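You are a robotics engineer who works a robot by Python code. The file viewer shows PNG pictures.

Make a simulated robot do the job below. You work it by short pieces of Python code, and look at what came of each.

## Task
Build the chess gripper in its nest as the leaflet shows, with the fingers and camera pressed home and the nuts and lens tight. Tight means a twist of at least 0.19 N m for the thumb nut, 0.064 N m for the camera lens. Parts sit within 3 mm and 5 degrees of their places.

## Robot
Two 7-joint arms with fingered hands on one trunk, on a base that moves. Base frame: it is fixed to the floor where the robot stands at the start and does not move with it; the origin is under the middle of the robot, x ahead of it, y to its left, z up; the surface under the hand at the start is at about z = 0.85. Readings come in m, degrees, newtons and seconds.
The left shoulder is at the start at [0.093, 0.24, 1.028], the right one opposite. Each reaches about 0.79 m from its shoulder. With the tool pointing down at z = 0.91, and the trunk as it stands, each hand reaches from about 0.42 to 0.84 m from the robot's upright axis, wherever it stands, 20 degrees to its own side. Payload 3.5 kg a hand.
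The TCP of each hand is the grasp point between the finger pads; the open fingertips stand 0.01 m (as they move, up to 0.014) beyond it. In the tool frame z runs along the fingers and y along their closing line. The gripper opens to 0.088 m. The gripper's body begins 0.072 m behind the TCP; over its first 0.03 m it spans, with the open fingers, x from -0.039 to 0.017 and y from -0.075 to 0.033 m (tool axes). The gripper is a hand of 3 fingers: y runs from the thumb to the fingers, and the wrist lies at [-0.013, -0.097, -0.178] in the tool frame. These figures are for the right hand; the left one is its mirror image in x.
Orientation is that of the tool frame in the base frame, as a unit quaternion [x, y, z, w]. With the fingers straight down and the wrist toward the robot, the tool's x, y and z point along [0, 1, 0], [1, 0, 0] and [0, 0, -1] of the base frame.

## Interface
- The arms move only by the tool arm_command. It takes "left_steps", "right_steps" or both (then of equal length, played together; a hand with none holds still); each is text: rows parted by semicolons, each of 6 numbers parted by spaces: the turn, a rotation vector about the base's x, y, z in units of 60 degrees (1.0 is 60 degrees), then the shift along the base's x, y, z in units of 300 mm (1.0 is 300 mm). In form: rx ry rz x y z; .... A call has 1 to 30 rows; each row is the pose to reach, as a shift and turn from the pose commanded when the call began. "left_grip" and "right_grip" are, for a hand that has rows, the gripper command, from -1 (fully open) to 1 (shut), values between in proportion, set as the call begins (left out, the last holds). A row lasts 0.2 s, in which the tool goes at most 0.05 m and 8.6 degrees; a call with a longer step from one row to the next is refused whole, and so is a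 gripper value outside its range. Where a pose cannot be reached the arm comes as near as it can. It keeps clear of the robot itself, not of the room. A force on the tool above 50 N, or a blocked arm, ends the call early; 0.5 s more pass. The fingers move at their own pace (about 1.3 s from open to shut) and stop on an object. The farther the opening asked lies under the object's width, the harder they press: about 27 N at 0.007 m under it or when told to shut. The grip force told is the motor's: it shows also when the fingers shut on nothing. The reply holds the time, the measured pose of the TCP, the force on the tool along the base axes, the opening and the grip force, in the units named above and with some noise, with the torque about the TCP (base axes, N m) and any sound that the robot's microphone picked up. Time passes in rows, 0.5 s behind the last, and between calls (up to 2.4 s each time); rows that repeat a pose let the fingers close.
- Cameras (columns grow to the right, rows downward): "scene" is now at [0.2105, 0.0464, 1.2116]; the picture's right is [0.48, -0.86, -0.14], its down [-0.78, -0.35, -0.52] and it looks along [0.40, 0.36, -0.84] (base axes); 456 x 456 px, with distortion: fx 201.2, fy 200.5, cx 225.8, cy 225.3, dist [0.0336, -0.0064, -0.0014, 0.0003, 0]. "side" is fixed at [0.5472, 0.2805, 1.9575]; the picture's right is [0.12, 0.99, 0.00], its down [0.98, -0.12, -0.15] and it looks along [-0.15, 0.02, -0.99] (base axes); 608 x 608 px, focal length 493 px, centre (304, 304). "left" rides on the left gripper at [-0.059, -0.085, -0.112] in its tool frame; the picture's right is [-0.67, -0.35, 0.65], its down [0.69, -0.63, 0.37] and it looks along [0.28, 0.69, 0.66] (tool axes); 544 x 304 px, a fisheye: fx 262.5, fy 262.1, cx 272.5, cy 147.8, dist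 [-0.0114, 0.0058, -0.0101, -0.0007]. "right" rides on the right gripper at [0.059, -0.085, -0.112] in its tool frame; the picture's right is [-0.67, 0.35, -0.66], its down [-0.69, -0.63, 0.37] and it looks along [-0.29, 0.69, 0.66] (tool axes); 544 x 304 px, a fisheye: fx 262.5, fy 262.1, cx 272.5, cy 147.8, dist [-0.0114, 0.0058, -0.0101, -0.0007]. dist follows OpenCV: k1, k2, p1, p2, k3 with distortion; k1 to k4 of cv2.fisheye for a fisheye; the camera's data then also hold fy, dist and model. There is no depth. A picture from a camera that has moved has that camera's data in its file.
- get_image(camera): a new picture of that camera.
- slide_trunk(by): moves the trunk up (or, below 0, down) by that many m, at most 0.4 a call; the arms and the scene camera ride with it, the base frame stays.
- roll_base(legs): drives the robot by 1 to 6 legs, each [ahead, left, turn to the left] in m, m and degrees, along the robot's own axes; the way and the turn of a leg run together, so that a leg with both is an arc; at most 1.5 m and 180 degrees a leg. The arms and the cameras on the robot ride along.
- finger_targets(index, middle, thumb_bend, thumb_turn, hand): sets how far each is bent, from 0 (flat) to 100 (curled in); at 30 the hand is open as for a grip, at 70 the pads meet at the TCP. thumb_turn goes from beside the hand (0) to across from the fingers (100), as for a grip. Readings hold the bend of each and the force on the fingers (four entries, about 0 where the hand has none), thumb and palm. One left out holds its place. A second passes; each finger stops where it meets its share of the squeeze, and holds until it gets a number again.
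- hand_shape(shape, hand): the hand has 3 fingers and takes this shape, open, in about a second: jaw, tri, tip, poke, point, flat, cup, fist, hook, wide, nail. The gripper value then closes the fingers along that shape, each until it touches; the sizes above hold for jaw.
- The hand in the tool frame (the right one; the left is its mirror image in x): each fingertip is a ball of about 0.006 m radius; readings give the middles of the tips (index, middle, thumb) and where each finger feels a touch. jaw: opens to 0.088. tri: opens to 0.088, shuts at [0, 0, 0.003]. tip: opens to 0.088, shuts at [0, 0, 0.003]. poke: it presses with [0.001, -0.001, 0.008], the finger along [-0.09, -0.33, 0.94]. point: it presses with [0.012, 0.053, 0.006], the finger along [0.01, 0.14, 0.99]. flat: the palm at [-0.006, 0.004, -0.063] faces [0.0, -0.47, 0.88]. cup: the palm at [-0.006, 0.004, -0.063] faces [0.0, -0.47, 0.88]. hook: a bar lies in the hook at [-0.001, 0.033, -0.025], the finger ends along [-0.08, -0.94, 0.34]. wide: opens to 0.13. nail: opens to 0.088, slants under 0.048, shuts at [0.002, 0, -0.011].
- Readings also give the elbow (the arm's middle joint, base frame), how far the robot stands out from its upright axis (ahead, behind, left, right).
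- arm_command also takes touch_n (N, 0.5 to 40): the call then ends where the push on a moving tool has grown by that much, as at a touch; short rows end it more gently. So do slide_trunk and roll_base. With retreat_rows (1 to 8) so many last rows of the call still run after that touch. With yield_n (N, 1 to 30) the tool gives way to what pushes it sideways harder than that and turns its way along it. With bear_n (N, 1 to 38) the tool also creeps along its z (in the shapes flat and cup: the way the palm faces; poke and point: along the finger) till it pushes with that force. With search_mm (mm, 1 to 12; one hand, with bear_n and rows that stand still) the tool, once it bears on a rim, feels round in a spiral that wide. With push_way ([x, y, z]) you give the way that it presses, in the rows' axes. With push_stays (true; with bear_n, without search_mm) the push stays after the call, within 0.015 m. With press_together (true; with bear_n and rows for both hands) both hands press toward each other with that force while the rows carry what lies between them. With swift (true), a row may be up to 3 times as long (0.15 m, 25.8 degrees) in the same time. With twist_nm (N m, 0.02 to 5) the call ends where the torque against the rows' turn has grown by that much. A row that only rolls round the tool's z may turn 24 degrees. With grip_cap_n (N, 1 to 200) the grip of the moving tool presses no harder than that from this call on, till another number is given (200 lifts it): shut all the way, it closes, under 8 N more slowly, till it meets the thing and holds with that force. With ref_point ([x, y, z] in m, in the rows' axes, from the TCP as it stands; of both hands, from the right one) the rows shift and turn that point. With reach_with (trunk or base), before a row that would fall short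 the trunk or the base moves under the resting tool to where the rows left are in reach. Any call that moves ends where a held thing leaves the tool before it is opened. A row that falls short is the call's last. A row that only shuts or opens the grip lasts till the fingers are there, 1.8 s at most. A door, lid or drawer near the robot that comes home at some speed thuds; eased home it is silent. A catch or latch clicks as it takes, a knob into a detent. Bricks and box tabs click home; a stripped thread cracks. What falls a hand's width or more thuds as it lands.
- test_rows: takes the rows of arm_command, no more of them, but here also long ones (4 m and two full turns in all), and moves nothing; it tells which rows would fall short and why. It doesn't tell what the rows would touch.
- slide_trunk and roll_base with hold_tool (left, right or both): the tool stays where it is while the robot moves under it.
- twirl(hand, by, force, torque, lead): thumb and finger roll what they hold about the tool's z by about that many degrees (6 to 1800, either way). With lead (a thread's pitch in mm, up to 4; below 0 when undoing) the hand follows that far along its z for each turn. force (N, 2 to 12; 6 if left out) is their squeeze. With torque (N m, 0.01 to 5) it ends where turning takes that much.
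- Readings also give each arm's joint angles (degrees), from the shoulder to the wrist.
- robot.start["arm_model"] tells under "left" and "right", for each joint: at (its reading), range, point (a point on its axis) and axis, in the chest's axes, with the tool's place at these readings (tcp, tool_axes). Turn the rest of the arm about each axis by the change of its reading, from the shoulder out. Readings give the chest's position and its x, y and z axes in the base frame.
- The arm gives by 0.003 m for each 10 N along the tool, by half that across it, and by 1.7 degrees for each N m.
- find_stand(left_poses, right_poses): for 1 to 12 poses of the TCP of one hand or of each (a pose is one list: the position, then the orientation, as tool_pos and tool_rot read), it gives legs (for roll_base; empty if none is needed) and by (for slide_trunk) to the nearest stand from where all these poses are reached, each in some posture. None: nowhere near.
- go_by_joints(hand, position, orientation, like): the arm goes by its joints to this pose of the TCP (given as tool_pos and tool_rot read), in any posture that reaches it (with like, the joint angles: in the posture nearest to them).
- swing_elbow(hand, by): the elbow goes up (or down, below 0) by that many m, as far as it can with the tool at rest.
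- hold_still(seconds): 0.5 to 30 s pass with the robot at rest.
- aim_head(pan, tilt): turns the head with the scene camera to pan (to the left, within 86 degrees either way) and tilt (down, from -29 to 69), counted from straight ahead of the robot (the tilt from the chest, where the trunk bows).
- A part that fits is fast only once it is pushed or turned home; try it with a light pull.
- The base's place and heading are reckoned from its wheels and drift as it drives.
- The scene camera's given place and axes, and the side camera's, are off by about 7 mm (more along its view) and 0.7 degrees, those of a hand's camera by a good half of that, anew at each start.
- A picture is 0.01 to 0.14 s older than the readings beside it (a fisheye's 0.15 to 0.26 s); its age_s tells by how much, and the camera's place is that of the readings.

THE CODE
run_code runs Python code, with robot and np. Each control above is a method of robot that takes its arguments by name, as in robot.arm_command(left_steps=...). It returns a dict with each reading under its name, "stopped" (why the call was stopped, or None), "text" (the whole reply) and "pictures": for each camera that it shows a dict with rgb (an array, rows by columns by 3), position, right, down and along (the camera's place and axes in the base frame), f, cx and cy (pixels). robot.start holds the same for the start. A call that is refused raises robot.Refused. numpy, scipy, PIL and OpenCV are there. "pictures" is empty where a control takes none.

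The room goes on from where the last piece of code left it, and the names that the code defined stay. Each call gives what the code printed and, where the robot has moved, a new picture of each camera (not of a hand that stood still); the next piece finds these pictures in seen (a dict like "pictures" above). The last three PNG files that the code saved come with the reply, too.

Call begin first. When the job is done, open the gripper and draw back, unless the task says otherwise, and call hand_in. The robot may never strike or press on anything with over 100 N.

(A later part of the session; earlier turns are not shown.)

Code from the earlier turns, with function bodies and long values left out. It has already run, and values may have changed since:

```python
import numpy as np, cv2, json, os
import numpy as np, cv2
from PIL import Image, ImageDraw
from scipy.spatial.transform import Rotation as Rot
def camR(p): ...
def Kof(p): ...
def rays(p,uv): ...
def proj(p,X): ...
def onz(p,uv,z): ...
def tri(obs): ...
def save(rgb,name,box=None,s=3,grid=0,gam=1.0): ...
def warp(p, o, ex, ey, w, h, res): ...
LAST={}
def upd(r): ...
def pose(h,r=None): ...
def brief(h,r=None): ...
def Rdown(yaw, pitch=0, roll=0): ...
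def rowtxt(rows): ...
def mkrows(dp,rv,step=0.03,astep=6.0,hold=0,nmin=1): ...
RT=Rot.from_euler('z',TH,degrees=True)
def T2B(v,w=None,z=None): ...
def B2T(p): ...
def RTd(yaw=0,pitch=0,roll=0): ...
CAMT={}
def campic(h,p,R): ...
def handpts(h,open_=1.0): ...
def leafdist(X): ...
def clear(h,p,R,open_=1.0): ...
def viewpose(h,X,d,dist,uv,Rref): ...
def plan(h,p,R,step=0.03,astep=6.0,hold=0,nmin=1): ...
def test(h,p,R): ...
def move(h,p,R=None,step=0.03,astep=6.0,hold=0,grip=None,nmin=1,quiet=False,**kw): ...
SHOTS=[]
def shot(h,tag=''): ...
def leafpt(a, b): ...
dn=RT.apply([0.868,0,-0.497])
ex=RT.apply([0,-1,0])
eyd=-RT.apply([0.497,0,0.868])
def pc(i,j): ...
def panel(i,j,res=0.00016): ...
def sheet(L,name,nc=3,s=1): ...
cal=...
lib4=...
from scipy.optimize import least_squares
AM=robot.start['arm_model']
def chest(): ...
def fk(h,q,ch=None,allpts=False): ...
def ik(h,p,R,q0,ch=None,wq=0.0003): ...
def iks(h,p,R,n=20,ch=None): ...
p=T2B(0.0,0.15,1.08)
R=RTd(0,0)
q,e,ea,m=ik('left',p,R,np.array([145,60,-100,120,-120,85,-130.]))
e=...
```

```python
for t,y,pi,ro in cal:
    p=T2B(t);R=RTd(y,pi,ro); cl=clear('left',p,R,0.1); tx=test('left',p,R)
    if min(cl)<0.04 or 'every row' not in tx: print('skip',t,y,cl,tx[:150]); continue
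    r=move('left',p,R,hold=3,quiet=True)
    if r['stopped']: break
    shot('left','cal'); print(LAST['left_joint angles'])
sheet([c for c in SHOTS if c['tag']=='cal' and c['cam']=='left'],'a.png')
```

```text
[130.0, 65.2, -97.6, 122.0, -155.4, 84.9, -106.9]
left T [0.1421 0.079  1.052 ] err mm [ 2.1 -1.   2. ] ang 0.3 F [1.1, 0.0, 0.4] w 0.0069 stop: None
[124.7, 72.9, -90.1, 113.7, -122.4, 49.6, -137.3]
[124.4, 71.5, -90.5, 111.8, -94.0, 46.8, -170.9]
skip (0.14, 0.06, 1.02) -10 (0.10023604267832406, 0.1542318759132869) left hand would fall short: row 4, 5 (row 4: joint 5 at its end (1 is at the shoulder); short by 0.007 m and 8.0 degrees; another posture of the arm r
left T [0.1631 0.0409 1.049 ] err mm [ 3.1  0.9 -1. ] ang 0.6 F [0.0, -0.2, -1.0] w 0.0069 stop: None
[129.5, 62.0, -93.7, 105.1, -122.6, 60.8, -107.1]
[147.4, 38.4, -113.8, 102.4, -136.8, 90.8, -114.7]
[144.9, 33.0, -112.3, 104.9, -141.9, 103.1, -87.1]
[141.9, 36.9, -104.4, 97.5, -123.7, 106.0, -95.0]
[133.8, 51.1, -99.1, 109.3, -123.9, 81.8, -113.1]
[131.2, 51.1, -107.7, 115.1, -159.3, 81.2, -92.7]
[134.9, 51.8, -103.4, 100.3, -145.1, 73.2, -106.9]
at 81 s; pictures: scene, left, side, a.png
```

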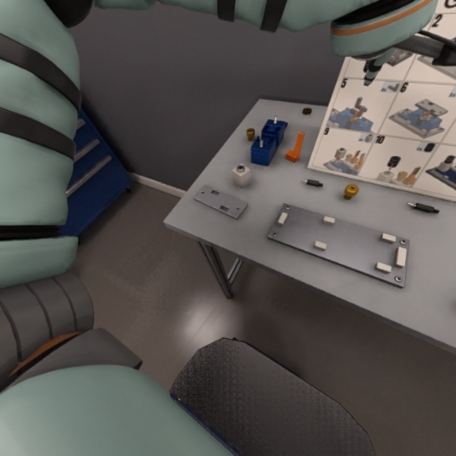

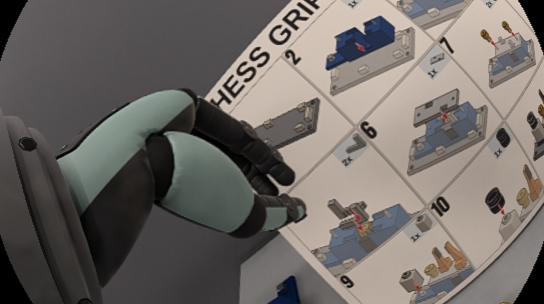

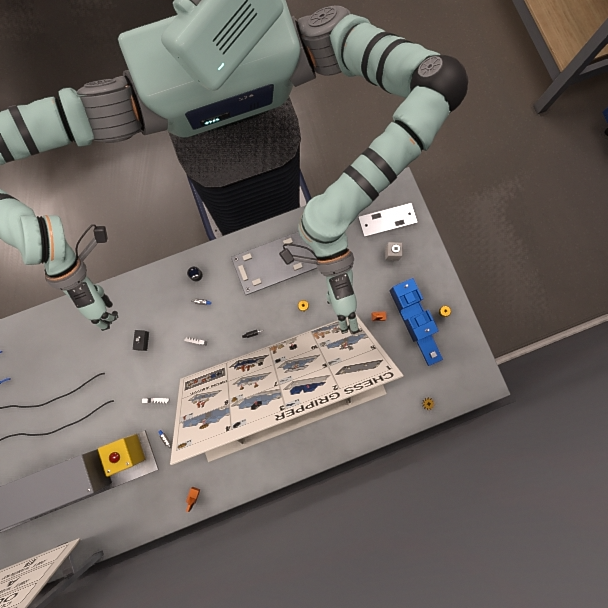

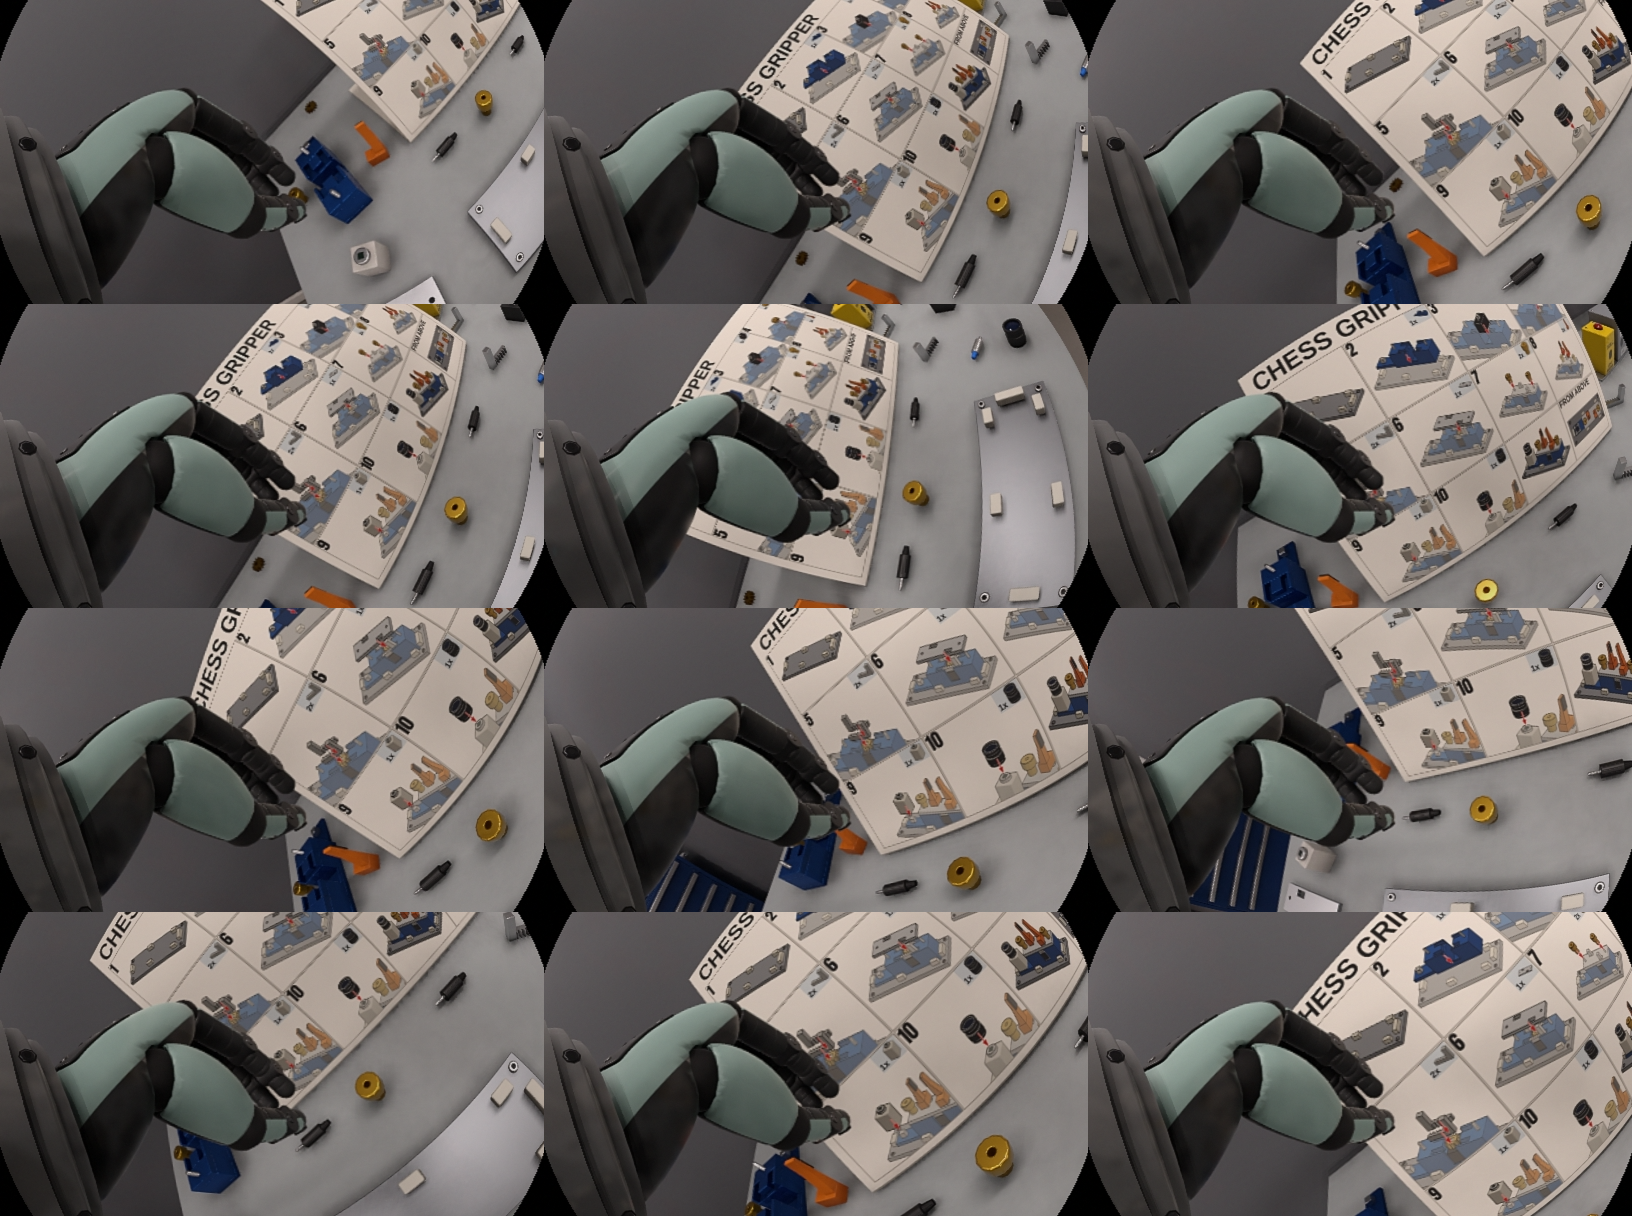

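```python
move('left',T2B(0.08,0.12,1.05),RTd(0,10),quiet=True)
V=[c for c in SHOTS if c['tag'] in('cal','leaf')]
for h in('left','right'):
    a=np.array([np.r_[c['tR'].inv().apply(c['position']-c['tp'])*1000,np.degrees((c['tR'].inv()*Rot.from_matrix(camR(c))*CAMT[h][1].inv()).as_rotvec())] for c in V if c['cam']==h])
    print(h,a.mean(0),a.std(0))
mk={}
m=np.full((304,544),255,np.uint8)
cv2.fillPoly(m,[np.array([(243,200),(255,165),(290,130),(355,88),(400,92),(490,150),(500,115),(544,105),(544,304),(430,304),(385,240),(300,245),(250,230)])],0)
yy,xx=np.mgrid[:304,:544]; m[np.hypot(xx-272,yy-148)>268]=0; m[:2]=0;m[-2:]=0
mk['right']=m
m=np.full((304,544),255,np.uint8)
cv2.fillPoly(m,[np.array([(315,205),(300,165),(260,120),(195,80),(150,85),(60,145),(45,110),(0,105),(0,304),(115,304),(160,225),(245,248),(310,232)])],0)
m[np.hypot(xx-272,yy-148)>268]=0; m[:2]=0;m[-2:]=0
mk['left']=m
res=0.0005
def rect(c,o,e1,e2):
    g=cv2.cvtColor(warp(c,o,e1,e2,0.42,0.31,res),cv2.COLOR_RGB2GRAY).astype(np.float32)
    mm=warp(dict(c,rgb=mk[c['cam']]),o,e1,e2,0.42,0.31,res)>250
    return g,mm
def tracks(V,o,e1,e2,sr=22,hw=14):
    G=[rect(c,o,e1,e2) for c in V]; pts=[]
    for (g,mm),c in zip(G,V):
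        if c['tag']!='leaf': continue
        me=cv2.erode(mm.astype(np.uint8),np.ones((41,41),np.uint8)); me[:30]=0;me[-30:]=0;me[:,:30]=0;me[:,-30:]=0
        f=cv2.goodFeaturesToTrack(cv2.GaussianBlur(g,(0,0),1.5),60,0.05,22,mask=me,blockSize=11)
        for x,y in f[:,0]:
            X=o+e1*x*res+e2*y*res; d=np.linalg.norm(X-c['position'])
            pts.append((d,int(x),int(y),len(pts),V.index(c) if False else [i for i,k in enumerate(V) if k is c][0]))
    pts.sort(); keep=[]
    for p in pts:
        if p[0]<0.23 and all(np.hypot(p[1]-k[1],p[2]-k[2])>22 for k in keep): keep.append(p)
    obs=[];X0=[]
    for n,(d,x,y,_,iv) in enumerate(keep):
        T=G[iv][0][y-hw:y+hw+1,x-hw:x+hw+1]; X0.append(o+e1*x*res+e2*y*res)
        for i,(g,mm) in enumerate(G):
            y0,x0=max(0,y-hw-sr),max(0,x-hw-sr)
            W=g[y0:y+hw+sr+1,x0:x+hw+sr+1]
            S=cv2.matchTemplate(W,T,cv2.TM_CCOEFF_NORMED); _,mx,_,(u,v)=cv2.minMaxLoc(S)
            if not mx>0.88 or u in(0,S.shape[1]-1) or v in(0,S.shape[0]-1): continue
            if not mm[y0+v:y0+v+2*hw+1,x0+u:x0+u+2*hw+1].all(): continue
            du=0.5*(S[v,u-1]-S[v,u+1])/(S[v,u-1]-2*mx+S[v,u+1]); dv=0.5*(S[v-1,u]-S[v+1,u])/(S[v-1,u]-2*mx+S[v+1,u])
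            X=o+e1*(x0+u+du+hw)*res+e2*(y0+v+dv+hw)*res
            obs.append((i,n,*proj(V[i],X)[0]))
    return np.array(obs),np.array(X0)
obs,X0=tracks(V,leafpt(0,0.305),ex,eyd)
print(len(X0),len(obs),np.bincount(obs[:,0].astype(int)))
```

```text
left [ -57.7118  -85.6056 -112.3096   -0.0638    0.0075    0.0989] [0.8905 1.1353 0.6959 0.0787 0.1077 0.0857]
right [  59.1808  -85.011  -112.1892    0.1001   -0.0525    0.0607] [0.9161 0.6111 0.7969 0.0788 0.0688 0.0805]
194 2686 [ 94  50  69  66  57  74  80  91  57  69  79  63  54 129 123 112 107 100  99  55  48 139  82 142 104 146  70  69  56  52  65  85]
at 83 s; pictures: scene, left, side
```

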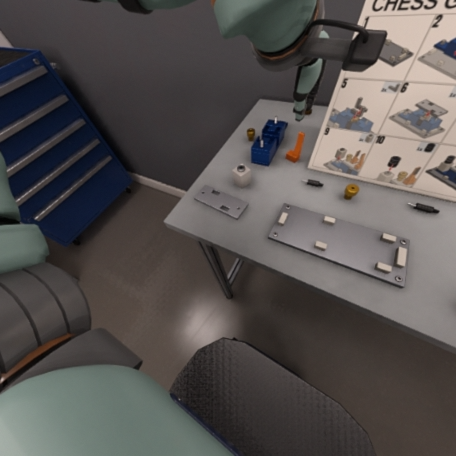

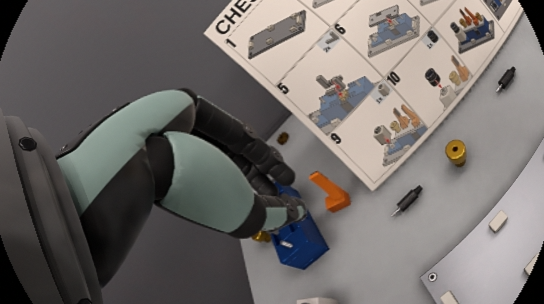

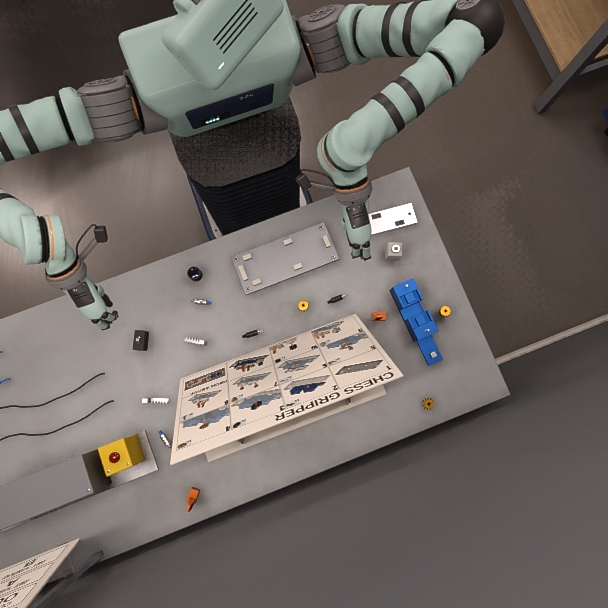

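```python
from scipy.sparse import lil_matrix
def fproj(Pc,c):
    r=np.linalg.norm(Pc[:,:2],axis=1); th=np.arctan2(r,Pc[:,2]); k=c['dist']
    thd=th*(1+k[0]*th**2+k[1]*th**4+k[2]*th**6+k[3]*th**8)
    return Pc[:,:2]/r[:,None]*thd[:,None]*np.array([c['f'],c['fy']])+np.array([c['cx'],c['cy']])
def BA(V,obs,X0,src='cam',sp=0.0007,sa=0.1,intr=False):
    nv,npt=len(V),len(X0); iv=obs[:,0].astype(int); ip=obs[:,1].astype(int)
    hid=np.array([c['cam']=='right' for c in V]).astype(int)
    if src=='cam':
        P0=np.array([c['position'] for c in V]); R0=Rot.from_matrix(np.array([camR(c) for c in V]))
    else:
        cc=[campic(c['cam'],c['tp'],c['tR']) for c in V]
        P0=np.array([c['position'] for c in cc]); R0=Rot.from_matrix(np.array([camR(c) for c in cc]))
    o=leafpt(0,0); B=np.stack([ex,-eyd/np.linalg.norm(eyd),np.cross(ex,-eyd/np.linalg.norm(eyd))],1)
    ab0=((X0-o)@B)[:,:2]
    def un(x):
        return x[:12].reshape(2,6),x[12:15],x[15:21].reshape(2,3),x[21:21+6*nv].reshape(nv,6),x[21+6*nv:].reshape(npt,2)
    def pts(pl,ab): 
        ab=ab0+ab*1e-3
        return o+np.c_[ab,pl[0]*1e-3+pl[1]*1e-2*ab[:,0]+pl[2]*1e-2*ab[:,1]]@B.T
    def f(x):
        mt,pl,it,dv,ab=un(x)
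        P=P0+R0.apply(mt[hid,:3]*1e-3)+dv[:,:3]*1e-3
        R=Rot.from_rotvec(np.radians(dv[:,3:]))*R0*Rot.from_rotvec(np.radians(mt[hid,3:]))
        X=pts(pl,ab); Pc=R[iv].inv().apply(X[ip]-P[iv])
        uv=fproj(Pc,V[0]); ii=it[hid[iv]]; uv=uv+ii[:,:2]+(uv-[272.5,147.8])*ii[:,2:3]/262
        e=(uv-obs[:,2:])/0.2
        e=e/(1+(e**2).sum(1,keepdims=True)/4)**0.25
        return np.r_[e.ravel(),(dv/np.array([sp*1e3]*3+[sa]*3)).ravel(),(mt/np.array([4,4,4,.5,.5,.5])).ravel(),it.ravel()/(3 if intr else 0.001),ab.ravel()/50]
    n=21+6*nv+2*npt; m=len(f(np.zeros(n))); J=lil_matrix((m,n),dtype=int)
    for k in range(len(obs)):
        J[2*k:2*k+2,:21]=1; J[2*k:2*k+2,21+6*iv[k]:27+6*iv[k]]=1; J[2*k:2*k+2,21+6*nv+2*ip[k]:23+6*nv+2*ip[k]]=1
    b=2*len(obs)
    for k in range(6*nv): J[b+k,21+k]=1
    b+=6*nv
    for k in range(12): J[b+k,k]=1
    b+=12
    for k in range(6): J[b+k,15+k]=1
    b+=6
    for k in range(2*npt): J[b+k,21+6*nv+k]=1
    from scipy.optimize._numdiff import approx_derivative,group_columns
    J=J.tocsr(); g=group_columns(J); x=np.zeros(n)
    for itn in range(40):
        r=f(x); Jm=approx_derivative(f,x,method='2-point',abs_step=1e-5,sparsity=(J,g)); H=(Jm.T@Jm).toarray()
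        d=np.linalg.solve(H+1e-9*np.eye(n),-Jm.T@r); x=x+d*(0.6 if itn<35 else 0.3)
    mt,pl,it,dv,ab=un(x); r=f(x); sd=np.sqrt(np.diag(np.linalg.inv(H)))
    print(src,'cost',(r**2).sum(),'px med',np.median(np.abs(r[:2*len(obs)]))*0.2)
    print('mount',mt,'\nsd',sd[:12],'\nplane',pl,'intr',it,'\ndv std',dv[hid==0].std(0),dv[hid==1].std(0))
    return mt,dv,pts(pl,ab),pl
A1=BA(V,obs,X0,'cam'); A2=BA(V,obs,X0,'tool')
```

```text
cam cost 1063.2131605795619 px med 0.04321931228202807
mount [[-0.2003  3.1751  7.3154  0.1146  0.0454  0.2182]
 [-3.7641  0.4923 -1.5251 -0.0425 -0.2137 -0.0304]] 
sd [0.5861 0.5471 0.5102 0.0632 0.0612 0.0572 0.5835 0.5473 0.4827 0.0623 0.0584 0.0552] 
plane [-5.0605 -0.8215 -0.4669] intr [[ 0. -0.  0.]
 [ 0.  0. -0.]] 
dv std [0.5056 0.5534 0.6296 0.0407 0.0377 0.0432] [0.5914 0.6966 0.6175 0.0518 0.0603 0.0644]
tool cost 1110.0981349265232 px med 0.04378813528871187
mount [[ 1.1117  2.465   8.9271  0.1413 -0.0183  0.194 ]
 [-3.6938  0.5134 -0.2976 -0.0758 -0.2779 -0.1255]] 
sd [0.585  0.5466 0.5103 0.0632 0.0612 0.0572 0.5825 0.547  0.4825 0.0623 0.0584 0.0552] 
plane [-5.1872 -0.9761 -0.455 ] intr [[ 0. -0.  0.]
 [ 0.  0. -0.]] 
dv std [0.6819 0.6652 0.4863 0.0806 0.0498 0.0489] [0.6379 0.8228 0.7427 0.0583 0.0526 0.0933]
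at 83 s; pictures: none, as the robot has not moved
```

```python
L=[];ims=[]
for i in range(10):
    r=upd(robot.hold_still(seconds=0.5)); c=robot.get_image(camera='left')['pictures']['left']
    L.append(np.r_[pose('left')[0]*1000,c['position']*1000,c['along']*1000,r['left_joint angles']]); ims.append(cv2.cvtColor(c['rgb'],cv2.COLOR_RGB2GRAY).astype(np.float32))
L=np.array(L); print((L-L.mean(0)).round(1)); print(L.std(0))
print([np.round(cv2.phaseCorrelate(ims[0][:128,300:500],k[:128,300:500])[0],2) for k in ims])
print(r['text'])
```

```text
[[-0.3  0.1  0.2 -0.3  0.1  0.1  0.   0.   0.2  0.   0.   0.   0.  -0.  -0.   0. ]
 [ 0.  -0.  -0.   0.  -0.  -0.  -0.1  0.  -0.   0.   0.   0.   0.  -0.  -0.   0. ]
 [ 0.  -0.  -0.   0.  -0.  -0.  -0.1  0.  -0.   0.   0.   0.   0.  -0.  -0.   0. ]
 [ 0.  -0.  -0.   0.  -0.  -0.  -0.1  0.  -0.   0.   0.   0.   0.  -0.  -0.   0. ]
 [ 0.  -0.  -0.   0.  -0.  -0.   0.  -0.1 -0.   0.   0.   0.   0.  -0.  -0.   0. ]
 [ 0.  -0.  -0.   0.  -0.  -0.   0.  -0.1 -0.   0.   0.   0.   0.  -0.  -0.   0. ]
 [ 0.  -0.  -0.   0.  -0.  -0.   0.  -0.1 -0.   0.   0.   0.   0.  -0.  -0.   0. ]
 [ 0.  -0.  -0.   0.  -0.  -0.   0.   0.  -0.   0.   0.   0.   0.  -0.  -0.   0. ]
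 [ 0.  -0.  -0.   0.  -0.  -0.  -0.1  0.  -0.   0.   0.   0.   0.  -0.  -0.   0. ]
 [ 0.  -0.  -0.   0.  -0.  -0.  -0.1  0.  -0.   0.   0.   0.   0.  -0.  -0.   0. ]]
[0.09   0.03   0.06   0.09   0.03   0.03   0.05   0.0458 0.06   0.     0.     0.     0.     0.     0.     0.    ]
[array([0., 0.]), array([-0.07, -0.07]), array([-0.07, -0.05]), array([-0.07, -0.05]), array([-0.06, -0.04]), array([-0.06, -0.03]), array([-0.06, -0.04]), array([-0.07, -0.06]), array([-0.05, -0.05]), array([-0.07, -0.05])]
time_s: 87.7
left_tool_pos: [0.3196, 0.4046, 1.0501]
left_tool_rot: [0.623, 0.777, 0.066, 0.054]
left_contact_force: [-0.1, -0.3, -1.1]
left_mean force: [0.12, -0.15, 0.07]
left_moment: [0.02, 0.04, 0.04]
left_gripper_width: 0.0069
left_finger_force: 0.1
left_shape: jaw
left_bend: [66.0, 66.0, 67.0, 100.0]
left_finger forces: [0.0, 0.0, 0.1, 0.0, 0.0, 0.1]
left_fingertips: [[-0.0057, 0.0104, 0.0038], [0.0086, 0.0106, 0.0033], [0.0002, -0.0114, 0.0025]]
left_joint angles: [143.3, 71.5, -102.0, 123.3, -126.8, 81.7, -117.6]
left_elbow: [0.0218, 0.6186, 1.2497]
right_tool_pos: [0.3756, -0.075, 1.0304]
right_tool_rot: [0.624, 0.782, 0.001, 0.0]
right_contact_force: [0.2, 0.2, 0.4]
right_mean force: [-0.05, 0.03, -0.07]
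right_moment: [0.04, -0.02, 0.0]
right_gripper_width: 0.0059
right_finger_force: 0.1
right_shape: jaw
right_bend: [66.0, 66.0, 68.0, 100.0]
right_finger forces: [0.1, 0.0, 0.0, 0.1, 0.0, 0.1]
right_fingertips: [[0.0051, 0.0103, 0.0034], [-0.0089, 0.0102, 0.004], [0.0, -0.0117, 0.0027]]
right_joint angles: [151.2, 112.7, -115.7, 123.8, -115.5, 83.6, -163.2]
right_elbow: [0.0867, -0.3099, 1.1524]
trunk travel left (down, up): [-0.14, 0.315]
robot x, y, heading: [-0.1633, 0.1663, 12.7]
stands out: [0.563, 0.255, 0.472, 0.594]
chest position: [-0.1129, 0.1753, 1.0539]
chest axes: [[0.9401, 0.2157, -0.264], [-0.2234, 0.9747, 0.0007], [0.2575, 0.0583, 0.9645]]
head pan, tilt: [30.3, 44.0]
at 88 s; pictures: scene, side
```

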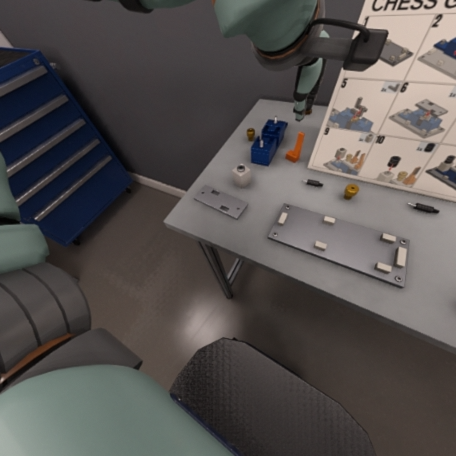

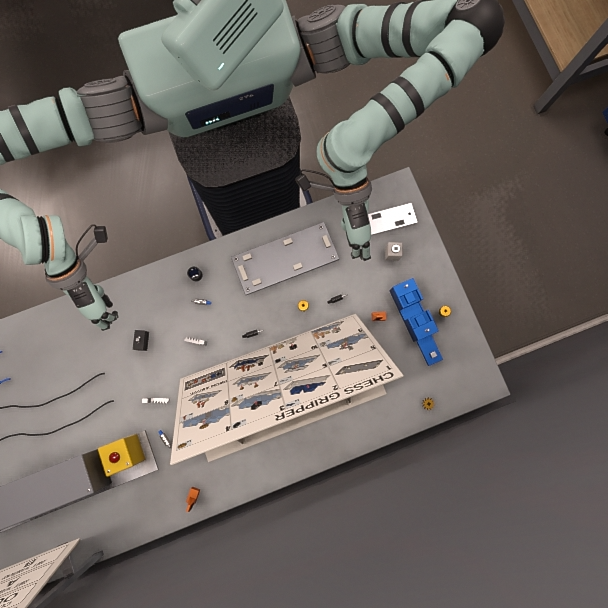

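```python
def settle(t=1.0): return upd(robot.hold_still(seconds=t))
def rawshot(h,tag='',t=1.5):
    if t: settle(t)
    return shot(h,tag)
E=[]
cal=[((0.14,0.10,1.03),0,25,0),((0.14,0.08,1.05),-30,20,0),((0.10,0.06,1.02),-48,10,0),((0.14,0.05,1.02),-25,40,0),((0.16,0.04,1.05),0,10,-25),((0.15,0.04,1.03),0,20,25),((0.13,0.0,1.0),25,25,0),((0.10,-0.02,1.0),40,5,0),((0.10,-0.02,1.0),20,-15,0),((0.10,0.03,0.98),0,0,0),((0.16,0.05,0.97),0,25,0),((0.21,0.05,1.05),0,25,0)]
for t,y,pi,ro in cal:
    p=T2B(t);R=RTd(y,pi,ro); cl=clear('left',p,R,0.1); tx=test('left',p,R)
    if min(cl)<0.04 or 'every row' not in tx: print('skip',t,y,cl,tx[:150]); continue
    r=move('left',p,R,quiet=True)
    if r['stopped']: break
    rawshot('left','cal2'); print(((pose('left')[0]-p)*1000).round(1),end=' ')
move('left',T2B(0.08,0.12,1.05),RTd(0,10),quiet=True)
move('left',T2B(0.05,0.25,1.03),RTd(0,0),quiet=True)
move('right',T2B(0.10,-0.25,1.02),RTd(0,20),quiet=True)
cal=[((0.12,-0.20,1.03),0,25,0),((0.12,-0.16,1.05),30,20,0),((0.10,-0.10,1.02),42,10,0),((0.14,-0.10,1.02),25,40,0),((0.14,-0.12,1.05),0,10,25),((0.12,-0.14,1.03),0,20,-25),((0.12,-0.08,1.0),-25,25,0),((0.10,-0.06,1.0),-45,5,0),((0.10,-0.06,1.0),-20,-15,0),((0.10,-0.06,0.98),0,0,0),((0.16,-0.08,0.97),0,25,0),((0.21,-0.08,1.05),0,25,0)]
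for t,y,pi,ro in cal:
    p=T2B(t);R=RTd(y,pi,ro); cl=clear('right',p,R,0.1); tx=test('right',p,R)
    if min(cl)<0.04 or 'every row' not in tx: print('skip',t,y,cl,tx[:150]); continue
    r=move('right',p,R,quiet=True)
    if r['stopped']: break
    rawshot('right','cal2'); print(((pose('right')[0]-p)*1000).round(1),end=' ')
move('right',T2B(0.10,-0.25,1.02),RTd(0,10),quiet=True)
V=[c for c in SHOTS if c['tag']=='cal2']
for h in('left','right'):
    a=np.array([np.r_[c['tR'].inv().apply(c['position']-c['tp'])*1000,np.degrees((c['tR'].inv()*Rot.from_matrix(camR(c))*CAMT[h][1].inv()).as_rotvec())] for c in V if c['cam']==h])
    print(h,a.mean(0),a.std(0))
VV=[dict(c,tag='leaf') for c in V]
obs,X0=tracks(VV,leafpt(0,0.305)+dn*0.006,ex,eyd); print(len(X0),len(obs))
A1=BA(V,obs,X0,'cam',sp=0.0004,sa=0.05); A2=BA(V,obs,X0,'tool',sp=0.0004,sa=0.07)
```

```text
[ 0.2 -0.6 -0.7] [-1.4  1.1 -0.9] [0.7 0.1 1.8] skip (0.14, 0.05, 1.02) -25 (0.09818641788391436, 0.15478291997302207) left hand would fall short: row 4 (row 4: joint 5 at its end (1 is at the shoulder); short by 0.006 m and 6.0 degrees; another posture of the arm reac
[ 1.5 -0.4 -0.8] [-0.2 -1.1  0.9] [-1.6  0.7 -0.2] [ 0.1 -0.2 -0.7] [ 1.9 -0.7  1.7] [-2.2  0.4 -1.7] [1.  0.4 0.1] [0.4 0.7 0.6] [-0.7  0.6 -1.5] [ 0.4 -0.1 -0.1] [ 1.  -0.3  1.3] skip (0.14, -0.1, 1.02) 25 (0.09818641788391436, 0.15478291997302207) right hand would fall short: row 3 (row 3: joint 5 at its end (1 is at the shoulder); short by 0.005 m and 5.0 degrees; another posture of the arm rea
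[-1.3  0.   0.9] [ 0.6  2.9 -0.4] [-0.6 -2.4 -0.4] [ 0.9 -0.3  1.1] [-1.7 -0.4 -0.2] [ 1.7 -0.3 -0.8] [-1.5  0.3  0.4] [-1.  -0.1 -0.7] left [ -57.8788  -85.1818 -112.5727   -0.1274    0.0363    0.0168] [0.6006 1.1086 1.1489 0.1154 0.0873 0.0688]
right [  58.8687  -85.2578 -112.0634    0.0698   -0.0411    0.0255] [0.8205 0.8576 0.8927 0.0773 0.0688 0.0851]
43 709
cam cost 302.67577137336434 px med 0.04406977775282399
mount [[ 0.1308  3.7576  6.6468  0.2299  0.0638  0.1937]
 [-3.8152  0.6583 -1.896  -0.0773 -0.0613 -0.0025]] 
sd [0.3662 0.3643 0.3372 0.0557 0.0555 0.0609 0.367  0.3702 0.3563 0.0569 0.0542 0.0611] 
plane [-4.7753 -0.8651 -0.2904] intr [[ 0.  0.  0.]
 [ 0.  0. -0.]] 
dv std [0.5912 0.5081 0.4975 0.043  0.0443 0.0275] [0.3521 0.3604 0.4277 0.0302 0.0225 0.0297]
tool cost 260.22262916700515 px med 0.04468840019200764
mount [[ 0.3677  1.9908  9.6056  0.2752 -0.077   0.2652]
 [-3.4288 -0.3123  0.5789 -0.1508 -0.1849 -0.0065]] 
sd [0.3801 0.3817 0.3614 0.0647 0.0631 0.0683 0.3839 0.3872 0.381  0.0655 0.0623 0.0681] 
plane [-4.8592 -0.9806 -0.3337] intr [[ 0. -0.  0.]
 [ 0.  0. -0.]] 
dv std [0.32   0.3333 0.2728 0.0486 0.0373 0.0461] [0.4781 0.3873 0.3537 0.0407 0.049  0.0429]
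at 162 s; pictures: scene, right, left, side
```

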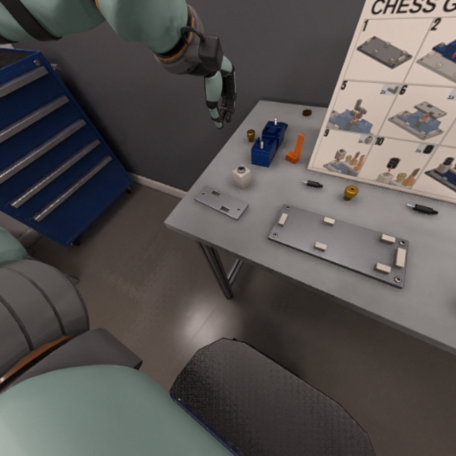

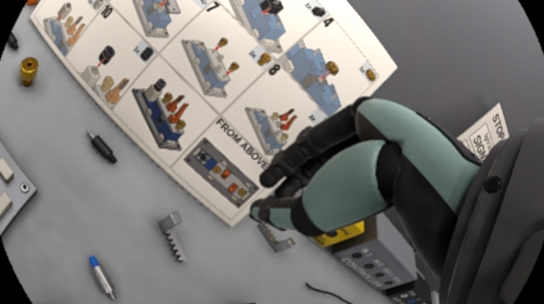

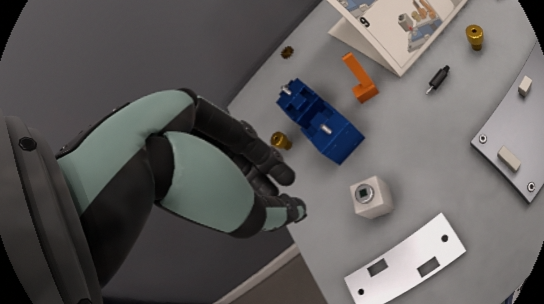

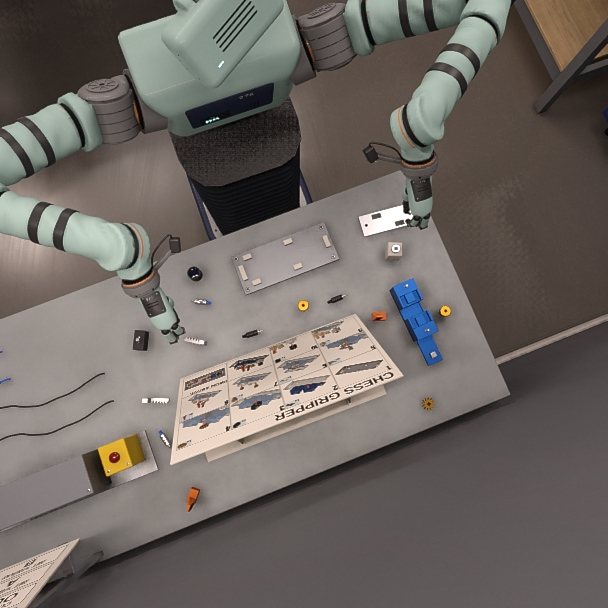

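```python
def mix(c,al,alr):
    d=campic(c['cam'],c['tp'],c['tR']); R1=Rot.from_matrix(camR(c)); R2=Rot.from_matrix(camR(d))
    M=(Rot.from_rotvec((R2*R1.inv()).as_rotvec()*alr)*R1).as_matrix()
    return dict(c,position=c['position']*(1-al)+d['position']*al,right=M[:,0],down=M[:,1],along=M[:,2])
for al,alr in((0.5,0.5),(0.5,0.0),(0.6,0.3)):
    print(al,alr); A3=BA([mix(c,al,alr) for c in V],obs,X0,'cam',sp=0.0004,sa=0.05)
for c,a,b in zip(V,A1[1],A2[1]): print(c['cam'],a.round(2),b.round(2))
```

```text
0.5 0.5
cam cost 222.05909020635352 px med 0.042637591918313615
mount [[ 0.2627  2.9098  8.1727  0.2563 -0.0028  0.2299]
 [-3.6601  0.1475 -0.6252 -0.1213 -0.1225 -0.0064]] 
sd [0.3652 0.3632 0.3368 0.0557 0.0554 0.0609 0.3663 0.3693 0.356  0.0568 0.0542 0.0611] 
plane [-4.8359 -0.9166 -0.3172] intr [[ 0. -0.  0.]
 [ 0.  0. -0.]] 
dv std [0.2655 0.3605 0.231  0.0198 0.0185 0.0214] [0.3166 0.3303 0.2893 0.0198 0.0206 0.0219]
0.5 0.0
cam cost 241.3791959570845 px med 0.04406955675343957
mount [[ 0.2431  2.9949  8.1374  0.202   0.0652  0.1913]
 [-3.7998  0.2499 -0.7351 -0.0629 -0.0896 -0.02  ]] 
sd [0.3656 0.3637 0.3369 0.0557 0.0554 0.0609 0.3667 0.3697 0.356  0.0569 0.0543 0.0611] 
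plane [-4.9503 -0.9062 -0.2932] intr [[ 0.  0.  0.]
 [ 0.  0. -0.]] 
dv std [0.3076 0.3213 0.2882 0.0344 0.0318 0.0191] [0.3273 0.361  0.2877 0.0279 0.0204 0.0304]
0.6 0.3
cam cost 225.56431802964926 px med 0.042722523049293484
mount [[ 0.2772  2.7919  8.4562  0.229   0.0247  0.214 ]
 [-3.7136  0.1072 -0.438  -0.095  -0.1149 -0.0153]] 
sd [0.3653 0.3633 0.3368 0.0557 0.0554 0.0609 0.3664 0.3694 0.3559 0.0569 0.0543 0.0611] 
plane [-4.9186 -0.9206 -0.308 ] intr [[ 0.  0.  0.]
 [ 0.  0. -0.]] 
dv std [0.2564 0.3206 0.2455 0.0219 0.0235 0.0177] [0.3439 0.3574 0.284  0.0205 0.0213 0.0251]
left [ 1.19  0.19  0.94  0.04 -0.11  0.  ] [-0.15  0.04 -0.15 -0.01  0.04  0.04]
left [-0.04  0.29 -0.44  0.07  0.02 -0.02] [ 0.74 -0.54  0.35 -0.11 -0.07 -0.  ]
left [-0.26 -0.53  0.02 -0.02  0.01 -0.05] [ 0.11  0.08 -0.02  0.   -0.    0.02]
left [ 0.5  -0.81  0.13 -0.05 -0.04 -0.04] [-0.32 -0.14  0.1   0.05  0.01 -0.07]
left [ 0.17 -0.08  0.24 -0.01 -0.03  0.01] [-0.17  0.21 -0.32  0.07  0.05 -0.01]
left [-0.53 -0.92 -0.03 -0.08  0.01  0.  ] [ 0.13 -0.1  -0.03 -0.01 -0.01 -0.04]
left [-0.66 -0.32  0.31 -0.02  0.03  0.02] [ 0.29 -0.39  0.23 -0.03 -0.03 -0.06]
left [ 0.3   0.59  0.01  0.04  0.02 -0.01] [-0.33  0.62 -0.6  -0.03  0.05  0.1 ]
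left [-0.51  0.64 -1.2  -0.01  0.07  0.06] [ 0.07  0.33  0.16  0.05 -0.02  0.03]
left [-0.98 -0.15 -0.09  0.   -0.    0.01] [-0.07  0.1   0.33  0.04 -0.04  0.02]
left [ 0.31  0.33  0.19  0.04 -0.04  0.  ] [-0.44 -0.44 -0.12 -0.01  0.02 -0.02]
right [-0.16 -0.18  0.54 -0.   -0.03  0.02] [ 0.08 -0.01  0.12 -0.02 -0.03  0.02]
right [ 0.48  0.05 -0.57 -0.02  0.03 -0.03] [ 0.17 -0.03  0.67  0.01 -0.08  0.04]
right [ 0.29  0.26  0.07  0.04 -0.01 -0.02] [-0.36 -0.05 -0.2  -0.01  0.05  0.02]
right [-0.01 -0.2  -0.74 -0.    0.05 -0.03] [-0.08  0.09 -0.64 -0.03  0.05  0.02]
right [-0.07 -0.   -0.3   0.    0.02 -0.  ] [-0.69 -0.89  0.44  0.01  0.01 -0.11]
right [-0.35  0.79  0.19  0.04  0.01  0.02] [-0.13  0.12  0.03 -0.03 -0.   -0.01]
right [ 0.51  0.15 -0.14  0.01 -0.01 -0.  ] [-0.08  0.65 -0.26  0.07  0.02 -0.02]
right [-0.34 -0.6   0.66 -0.05 -0.   -0.02] [ 1.03 -0.05 -0.17 -0.04 -0.09  0.02]
right [-0.1   0.19  0.37 -0.04 -0.03  0.05] [-0.58  0.14  0.19 -0.01  0.02  0.03]
right [-0.36 -0.2   0.13  0.02 -0.   -0.01] [ 0.15 -0.29 -0.29 -0.01  0.04 -0.03]
right [ 0.63  0.5  -0.3  -0.03 -0.02  0.06] [ 0.66  0.56  0.19  0.1  -0.06  0.04]
at 162 s; pictures: none, as the robot has not moved
```

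```python
CAMT['left']=(np.array([-0.0578,-0.0853,-0.1125]),CAMT['left'][1]*Rot.identity())
CAMT['right']=(np.array([0.0590,-0.0851,-0.1121]),CAMT['right'][1])
Vall=[c for c in SHOTS if c['tag'] in('cal','leaf','cal2')]
for h in('left','right'):
    rs=Rot.concatenate([c['tR'].inv()*Rot.from_matrix(camR(c)) for c in Vall if c['cam']==h]).mean()
    CAMT[h]=(np.mean([c['tR'].inv().apply(c['position']-c['tp']) for c in Vall if c['cam']==h],0),rs)
NOM=dict(CAMT)
Vm=[mix(c,0.5,0.5) for c in Vall]
obsA,X0A=tracks(Vm,leafpt(0,0.305)+dn*0.006,ex,eyd); print(len(X0A),len(obsA))
A4=BA(Vm,obsA,X0A,'cam',sp=0.0004,sa=0.04)
A5=BA(Vm,obsA,X0A,'cam',sp=0.0004,sa=0.04,intr=True)
MT={'left':A4[0][0],'right':A4[0][1]}
TRUE={h:(NOM[h][0]+NOM[h][1].apply(MT[h][:3]*1e-3),NOM[h][1]*Rot.from_rotvec(np.radians(MT[h][3:]))) for h in MT}
print(TRUE['left'][0],TRUE['right'][0])
def setcam(c,p,R):
    h=c['cam']; M=(R*TRUE[h][1]).as_matrix()
    return dict(c,tp=np.array(p),tR=R,position=p+R.apply(TRUE[h][0]),right=M[:,0],down=M[:,1],along=M[:,2])
def calib(c):
    h=c['cam']; Rc=Rot.from_matrix(camR(c))*NOM[h][1].inv(); pc_=c['position']-Rc.apply(NOM[h][0])
    R=Rot.concatenate([Rc,c['tR']]).mean(); 
    pm=(c['position']+c['tp']+c['tR'].apply(NOM[h][0]))/2
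    return setcam(c,pm-R.apply(NOM[h][0]),R)
CAMS=[]
def look(h,tag='',t=1.0):
    c=calib(rawshot(h,tag,t)); c['tips']=np.array(LAST[h+'_fingertips']); CAMS.append(c); return c
def overlay(c,name,box=None,s=4,pts=(),lines=(),circ=(),gam=1.0,grid=0):
    im=save(c['rgb'],name,box,s,grid,gam); d=ImageDraw.Draw(im); b=box or (0,0)
    f=lambda X:(proj(c,X)-[b[0],b[1]]+.5)*s
    for X in pts:
        x,y=f(X)[0]; d.ellipse([x-2,y-2,x+2,y+2],fill=(0,255,0))
    for L in lines:
        L=np.asarray(L); Q=np.vstack([np.linspace(L[i],L[i+1],8) for i in range(len(L)-1)])
        d.line([tuple(q) for q in f(Q)],fill=(0,255,0),width=1)
    for X,rad in circ:
        v=X-c['position']; v/=np.linalg.norm(v); a=np.cross(v,[0,0,1]); a/=np.linalg.norm(a); bb=np.cross(v,a); t=np.linspace(0,2*np.pi,30)[:,None]
        d.line([tuple(q) for q in f(X+rad*(np.cos(t)*a+np.sin(t)*bb))],fill=(255,0,255),width=1)
    im.save(name); return im
ims=[]
for h in('left','right'):
    c=look(h); tp=c['tp']+c['tR'].apply(c['tips'])
    ims.append(np.asarray(overlay(c,'x.png',(220,130,330,250),6,pts=[c['tp']],circ=[(x,0.006) for x in tp],gam=0.6)))
os.remove('x.png'); Image.fromarray(np.hstack(ims)).save('a.png')
```

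```text
190 4601
cam cost 1746.3229359225443 px med 0.045617376695593105
mount [[ 0.5403  3.1353  7.2656  0.1311  0.0264  0.2215]
 [-3.6467  0.9808 -1.1408 -0.0359 -0.1944 -0.0172]] 
sd [0.2239 0.2131 0.2012 0.0232 0.0219 0.0226 0.2176 0.2107 0.1908 0.0224 0.0207 0.0219] 
plane [-5.1428 -0.857  -0.4174] intr [[ 0. -0.  0.]
 [ 0.  0.  0.]] 
dv std [0.3569 0.4787 0.3571 0.0299 0.0191 0.0282] [0.5276 0.5155 0.4548 0.0361 0.0248 0.0412]
cam cost 1708.5941420638437 px med 0.04448719200125733
mount [[ 0.5927  3.1356  7.2947  0.1297  0.1466  0.2443]
 [-3.6401  1.1534 -1.1592 -0.1416 -0.1623 -0.0144]] 
sd [0.2258 0.2165 0.2492 0.033  0.0419 0.0233 0.2192 0.2139 0.2093 0.0303 0.0336 0.022 ] 
plane [-5.0541 -0.9431 -0.398 ] intr [[ 0.5933 -0.0239  0.0244]
 [ 0.239   0.6425  0.0619]] 
dv std [0.3644 0.4828 0.3514 0.0306 0.0204 0.0293] [0.5269 0.5109 0.4481 0.0417 0.025  0.0424]
[-0.0539 -0.0825 -0.1061] [ 0.0612 -0.0878 -0.1101]
at 164 s; pictures: scene, side, a.png
```

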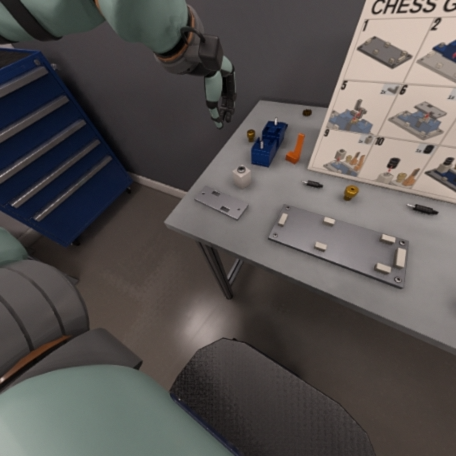

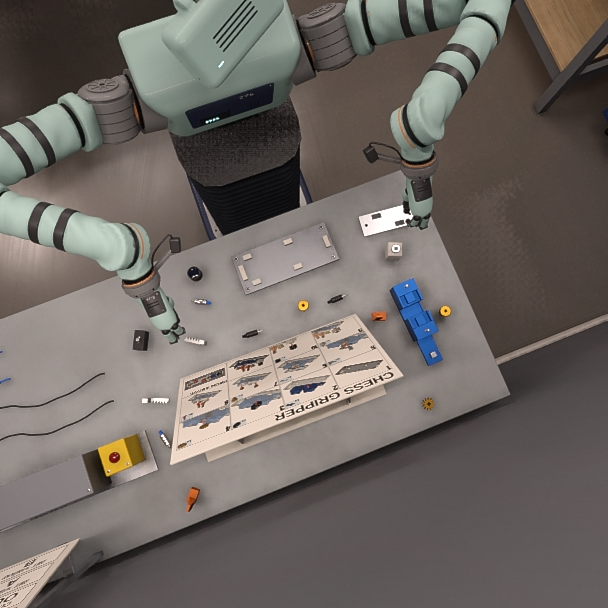

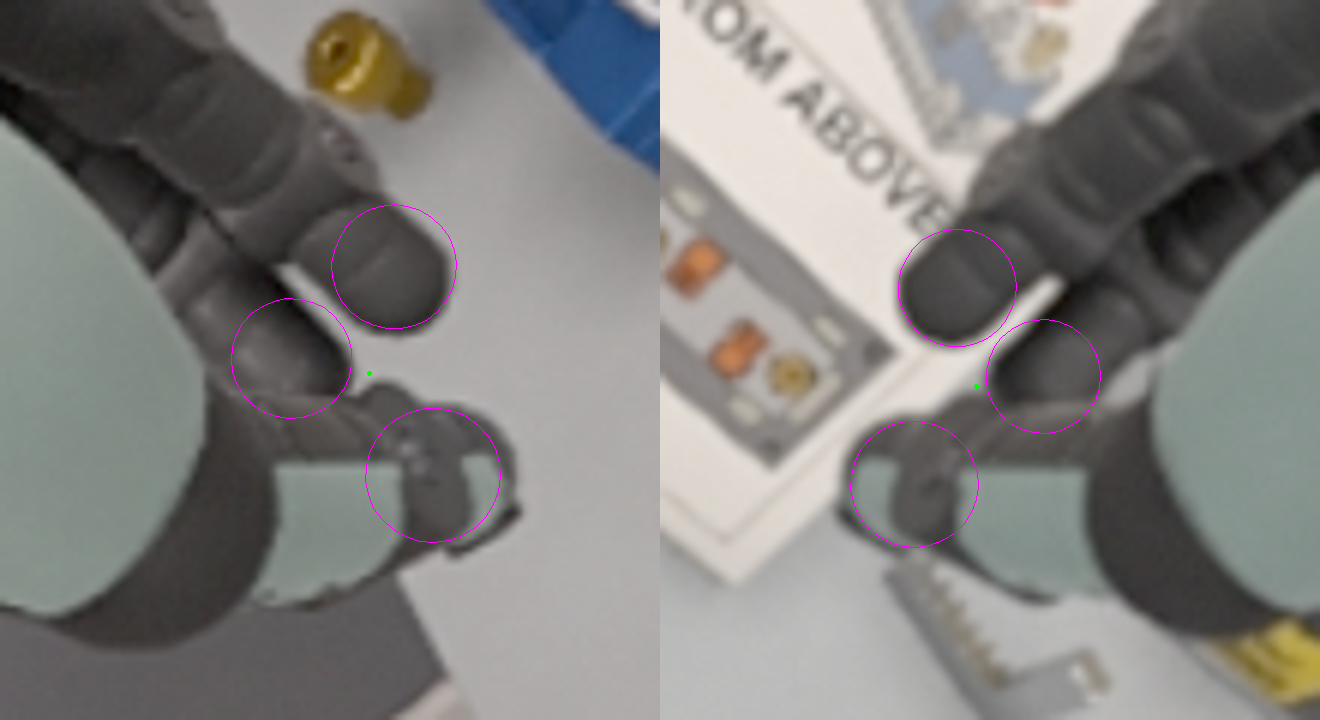

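```python
CMD={}
def cmdpose(h):
    p,R=pose(h)
    if h in CMD and np.linalg.norm(CMD[h][0]-p)<0.02: return CMD[h]
    return p,R
def plan(h,p,R,step=0.03,astep=6.0,hold=0,nmin=1):
    p0,R0=cmdpose(h); R=R0 if R is None else R
    return mkrows(np.asarray(p)-p0,(R*R0.inv()).as_rotvec(),step,astep,hold,nmin)
def send(h,rows,grip=None,**kw):
    p0,R0=cmdpose(h); a={h+'_steps':rowtxt(rows)}
    if grip is not None: a[h+'_grip']=grip
    r=upd(robot.arm_command(**a,**kw))
    if r['stopped'] or any(k in kw for k in('bear_n','yield_n','search_mm')) or 'short' in r['text']: CMD.pop(h,None)
    else:
        x=rows[-1]; CMD[h]=(p0+x[3:]*0.3,Rot.from_rotvec(np.radians(x[:3]*60))*R0)
    for ln in r['text'].split('\n'):
        k=ln.split(':')[0]
        if k not in KNOWN and not k.endswith('joints allow a turn about the tool\'s z of'): print('   |',ln)
    return r
KNOWN=set(robot.start.keys())|{'left_mean force','right_mean force'}
def move(h,p,R=None,step=0.03,astep=6.0,hold=0,grip=None,nmin=1,quiet=False,**kw):
    p=np.asarray(p,float)
    if R is None: R=cmdpose(h)[1]
    for it in range(8):
        rows=plan(h,p,R,step,astep,hold,nmin); more=len(rows)>30
        r=send(h,rows[:30],grip,**kw)
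        if r['stopped'] or not more: break
    p1,R1=pose(h); e=np.linalg.norm(p1-p); ea=np.degrees((R*R1.inv()).magnitude())
    if not quiet or r['stopped'] or e>0.004 or ea>1.5:
        print(h,'T',B2T(p1),'err mm',np.round(RT.inv().apply(p1-p)*1000,1),'ang %.1f'%ea,'F',RT.inv().apply(r[h+'_contact_force']).round(1),'w',r[h+'_gripper_width'],'stop:',r['stopped'])
    return r
def go(h,t,R=None,op=1.0,minc=(0.02,0.0),**kw):
    p=T2B(t); p0,R0=cmdpose(h); R=R0 if R is None else R
    rv=(R*R0.inv()).as_rotvec()
    cl=np.array([clear(h,p0+(p-p0)*s,Rot.from_rotvec(rv*s)*R0,op) for s in np.linspace(0.1,1,10)]).min(0)
    if cl[0]<minc[0] or cl[1]<minc[1]: raise RuntimeError('clearance %s'%cl)
    tx=test(h,p,R)
    if 'every row' not in tx: raise RuntimeError(tx)
    kw.setdefault('quiet',True)
    r=move(h,p,R,**kw)
    if r['stopped'] and 'touch_n' not in kw: raise RuntimeError(r['stopped'])
    return r
def ortho(c,v0,w0,z,hv=0.06,hw=0.06,res=0.0002):
    # picture: up = +v, right = -w
    return warp(c,T2B(v0+hv,w0+hw,z),RT.apply([0,-1,0]),RT.apply([-1,0,0]),2*hw,2*hv,res)
def gridimg(a,v0,w0,hv,hw,res,st=0.01,gam=1.0):
    a=(255*(a/255.)**gam).astype(np.uint8); im=Image.fromarray(a); d=ImageDraw.Draw(im)
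    vs=np.arange(np.ceil((v0-hv)/st),np.floor((v0+hv)/st)+1)*st; ws=np.arange(np.ceil((w0-hw)/st),np.floor((w0+hw)/st)+1)*st
    for v in vs:
        y=(v0+hv-v)/res; d.text((2,y-5),'%d'%round(v*1000),fill=(255,0,0))
        for w in ws:
            x=(w0+hw-w)/res; d.line([(x-2,y),(x+2,y)],fill=(255,0,0)); d.line([(x,y-2),(x,y+2)],fill=(255,0,0))
    for w in ws: d.text(((w0+hw-w)/res-8,2),'%d'%round(w*1000),fill=(255,0,0))
    return im
NV=[]
for t,y in [((0.05,0.14,0.96),0),((0.03,0.10,0.93),-30),((0.04,0.02,0.93),0)]:
    go('left',t,RTd(y),op=0.1); c=look('left','nest'); NV.append(c); print(((c['tp']-CMD['left'][0])*1000).round(1))
go('left',(0.05,0.25,1.0),RTd(0),op=0.1)
for t,y in [((0.05,-0.14,0.96),0),((0.03,-0.10,0.93),30),((0.04,-0.02,0.93),0)]:
    go('right',t,RTd(y),op=0.1); c=look('right','nest'); NV.append(c); print(((c['tp']-CMD['right'][0])*1000).round(1))
go('right',(0.05,-0.25,1.0),RTd(0),op=0.1)
sheet(NV,'a.png')
```

```text
[ 0.4  2.1 -0.7]
[-0.6  1.2 -0.5]
[ 0.6 -0.5  0. ]
[-0.3  1.5 -0.2]
[-0.5  1.3 -1. ]
[-0.4  2.1  0.5]
at 185 s; pictures: scene, right, left, side, a.png
```

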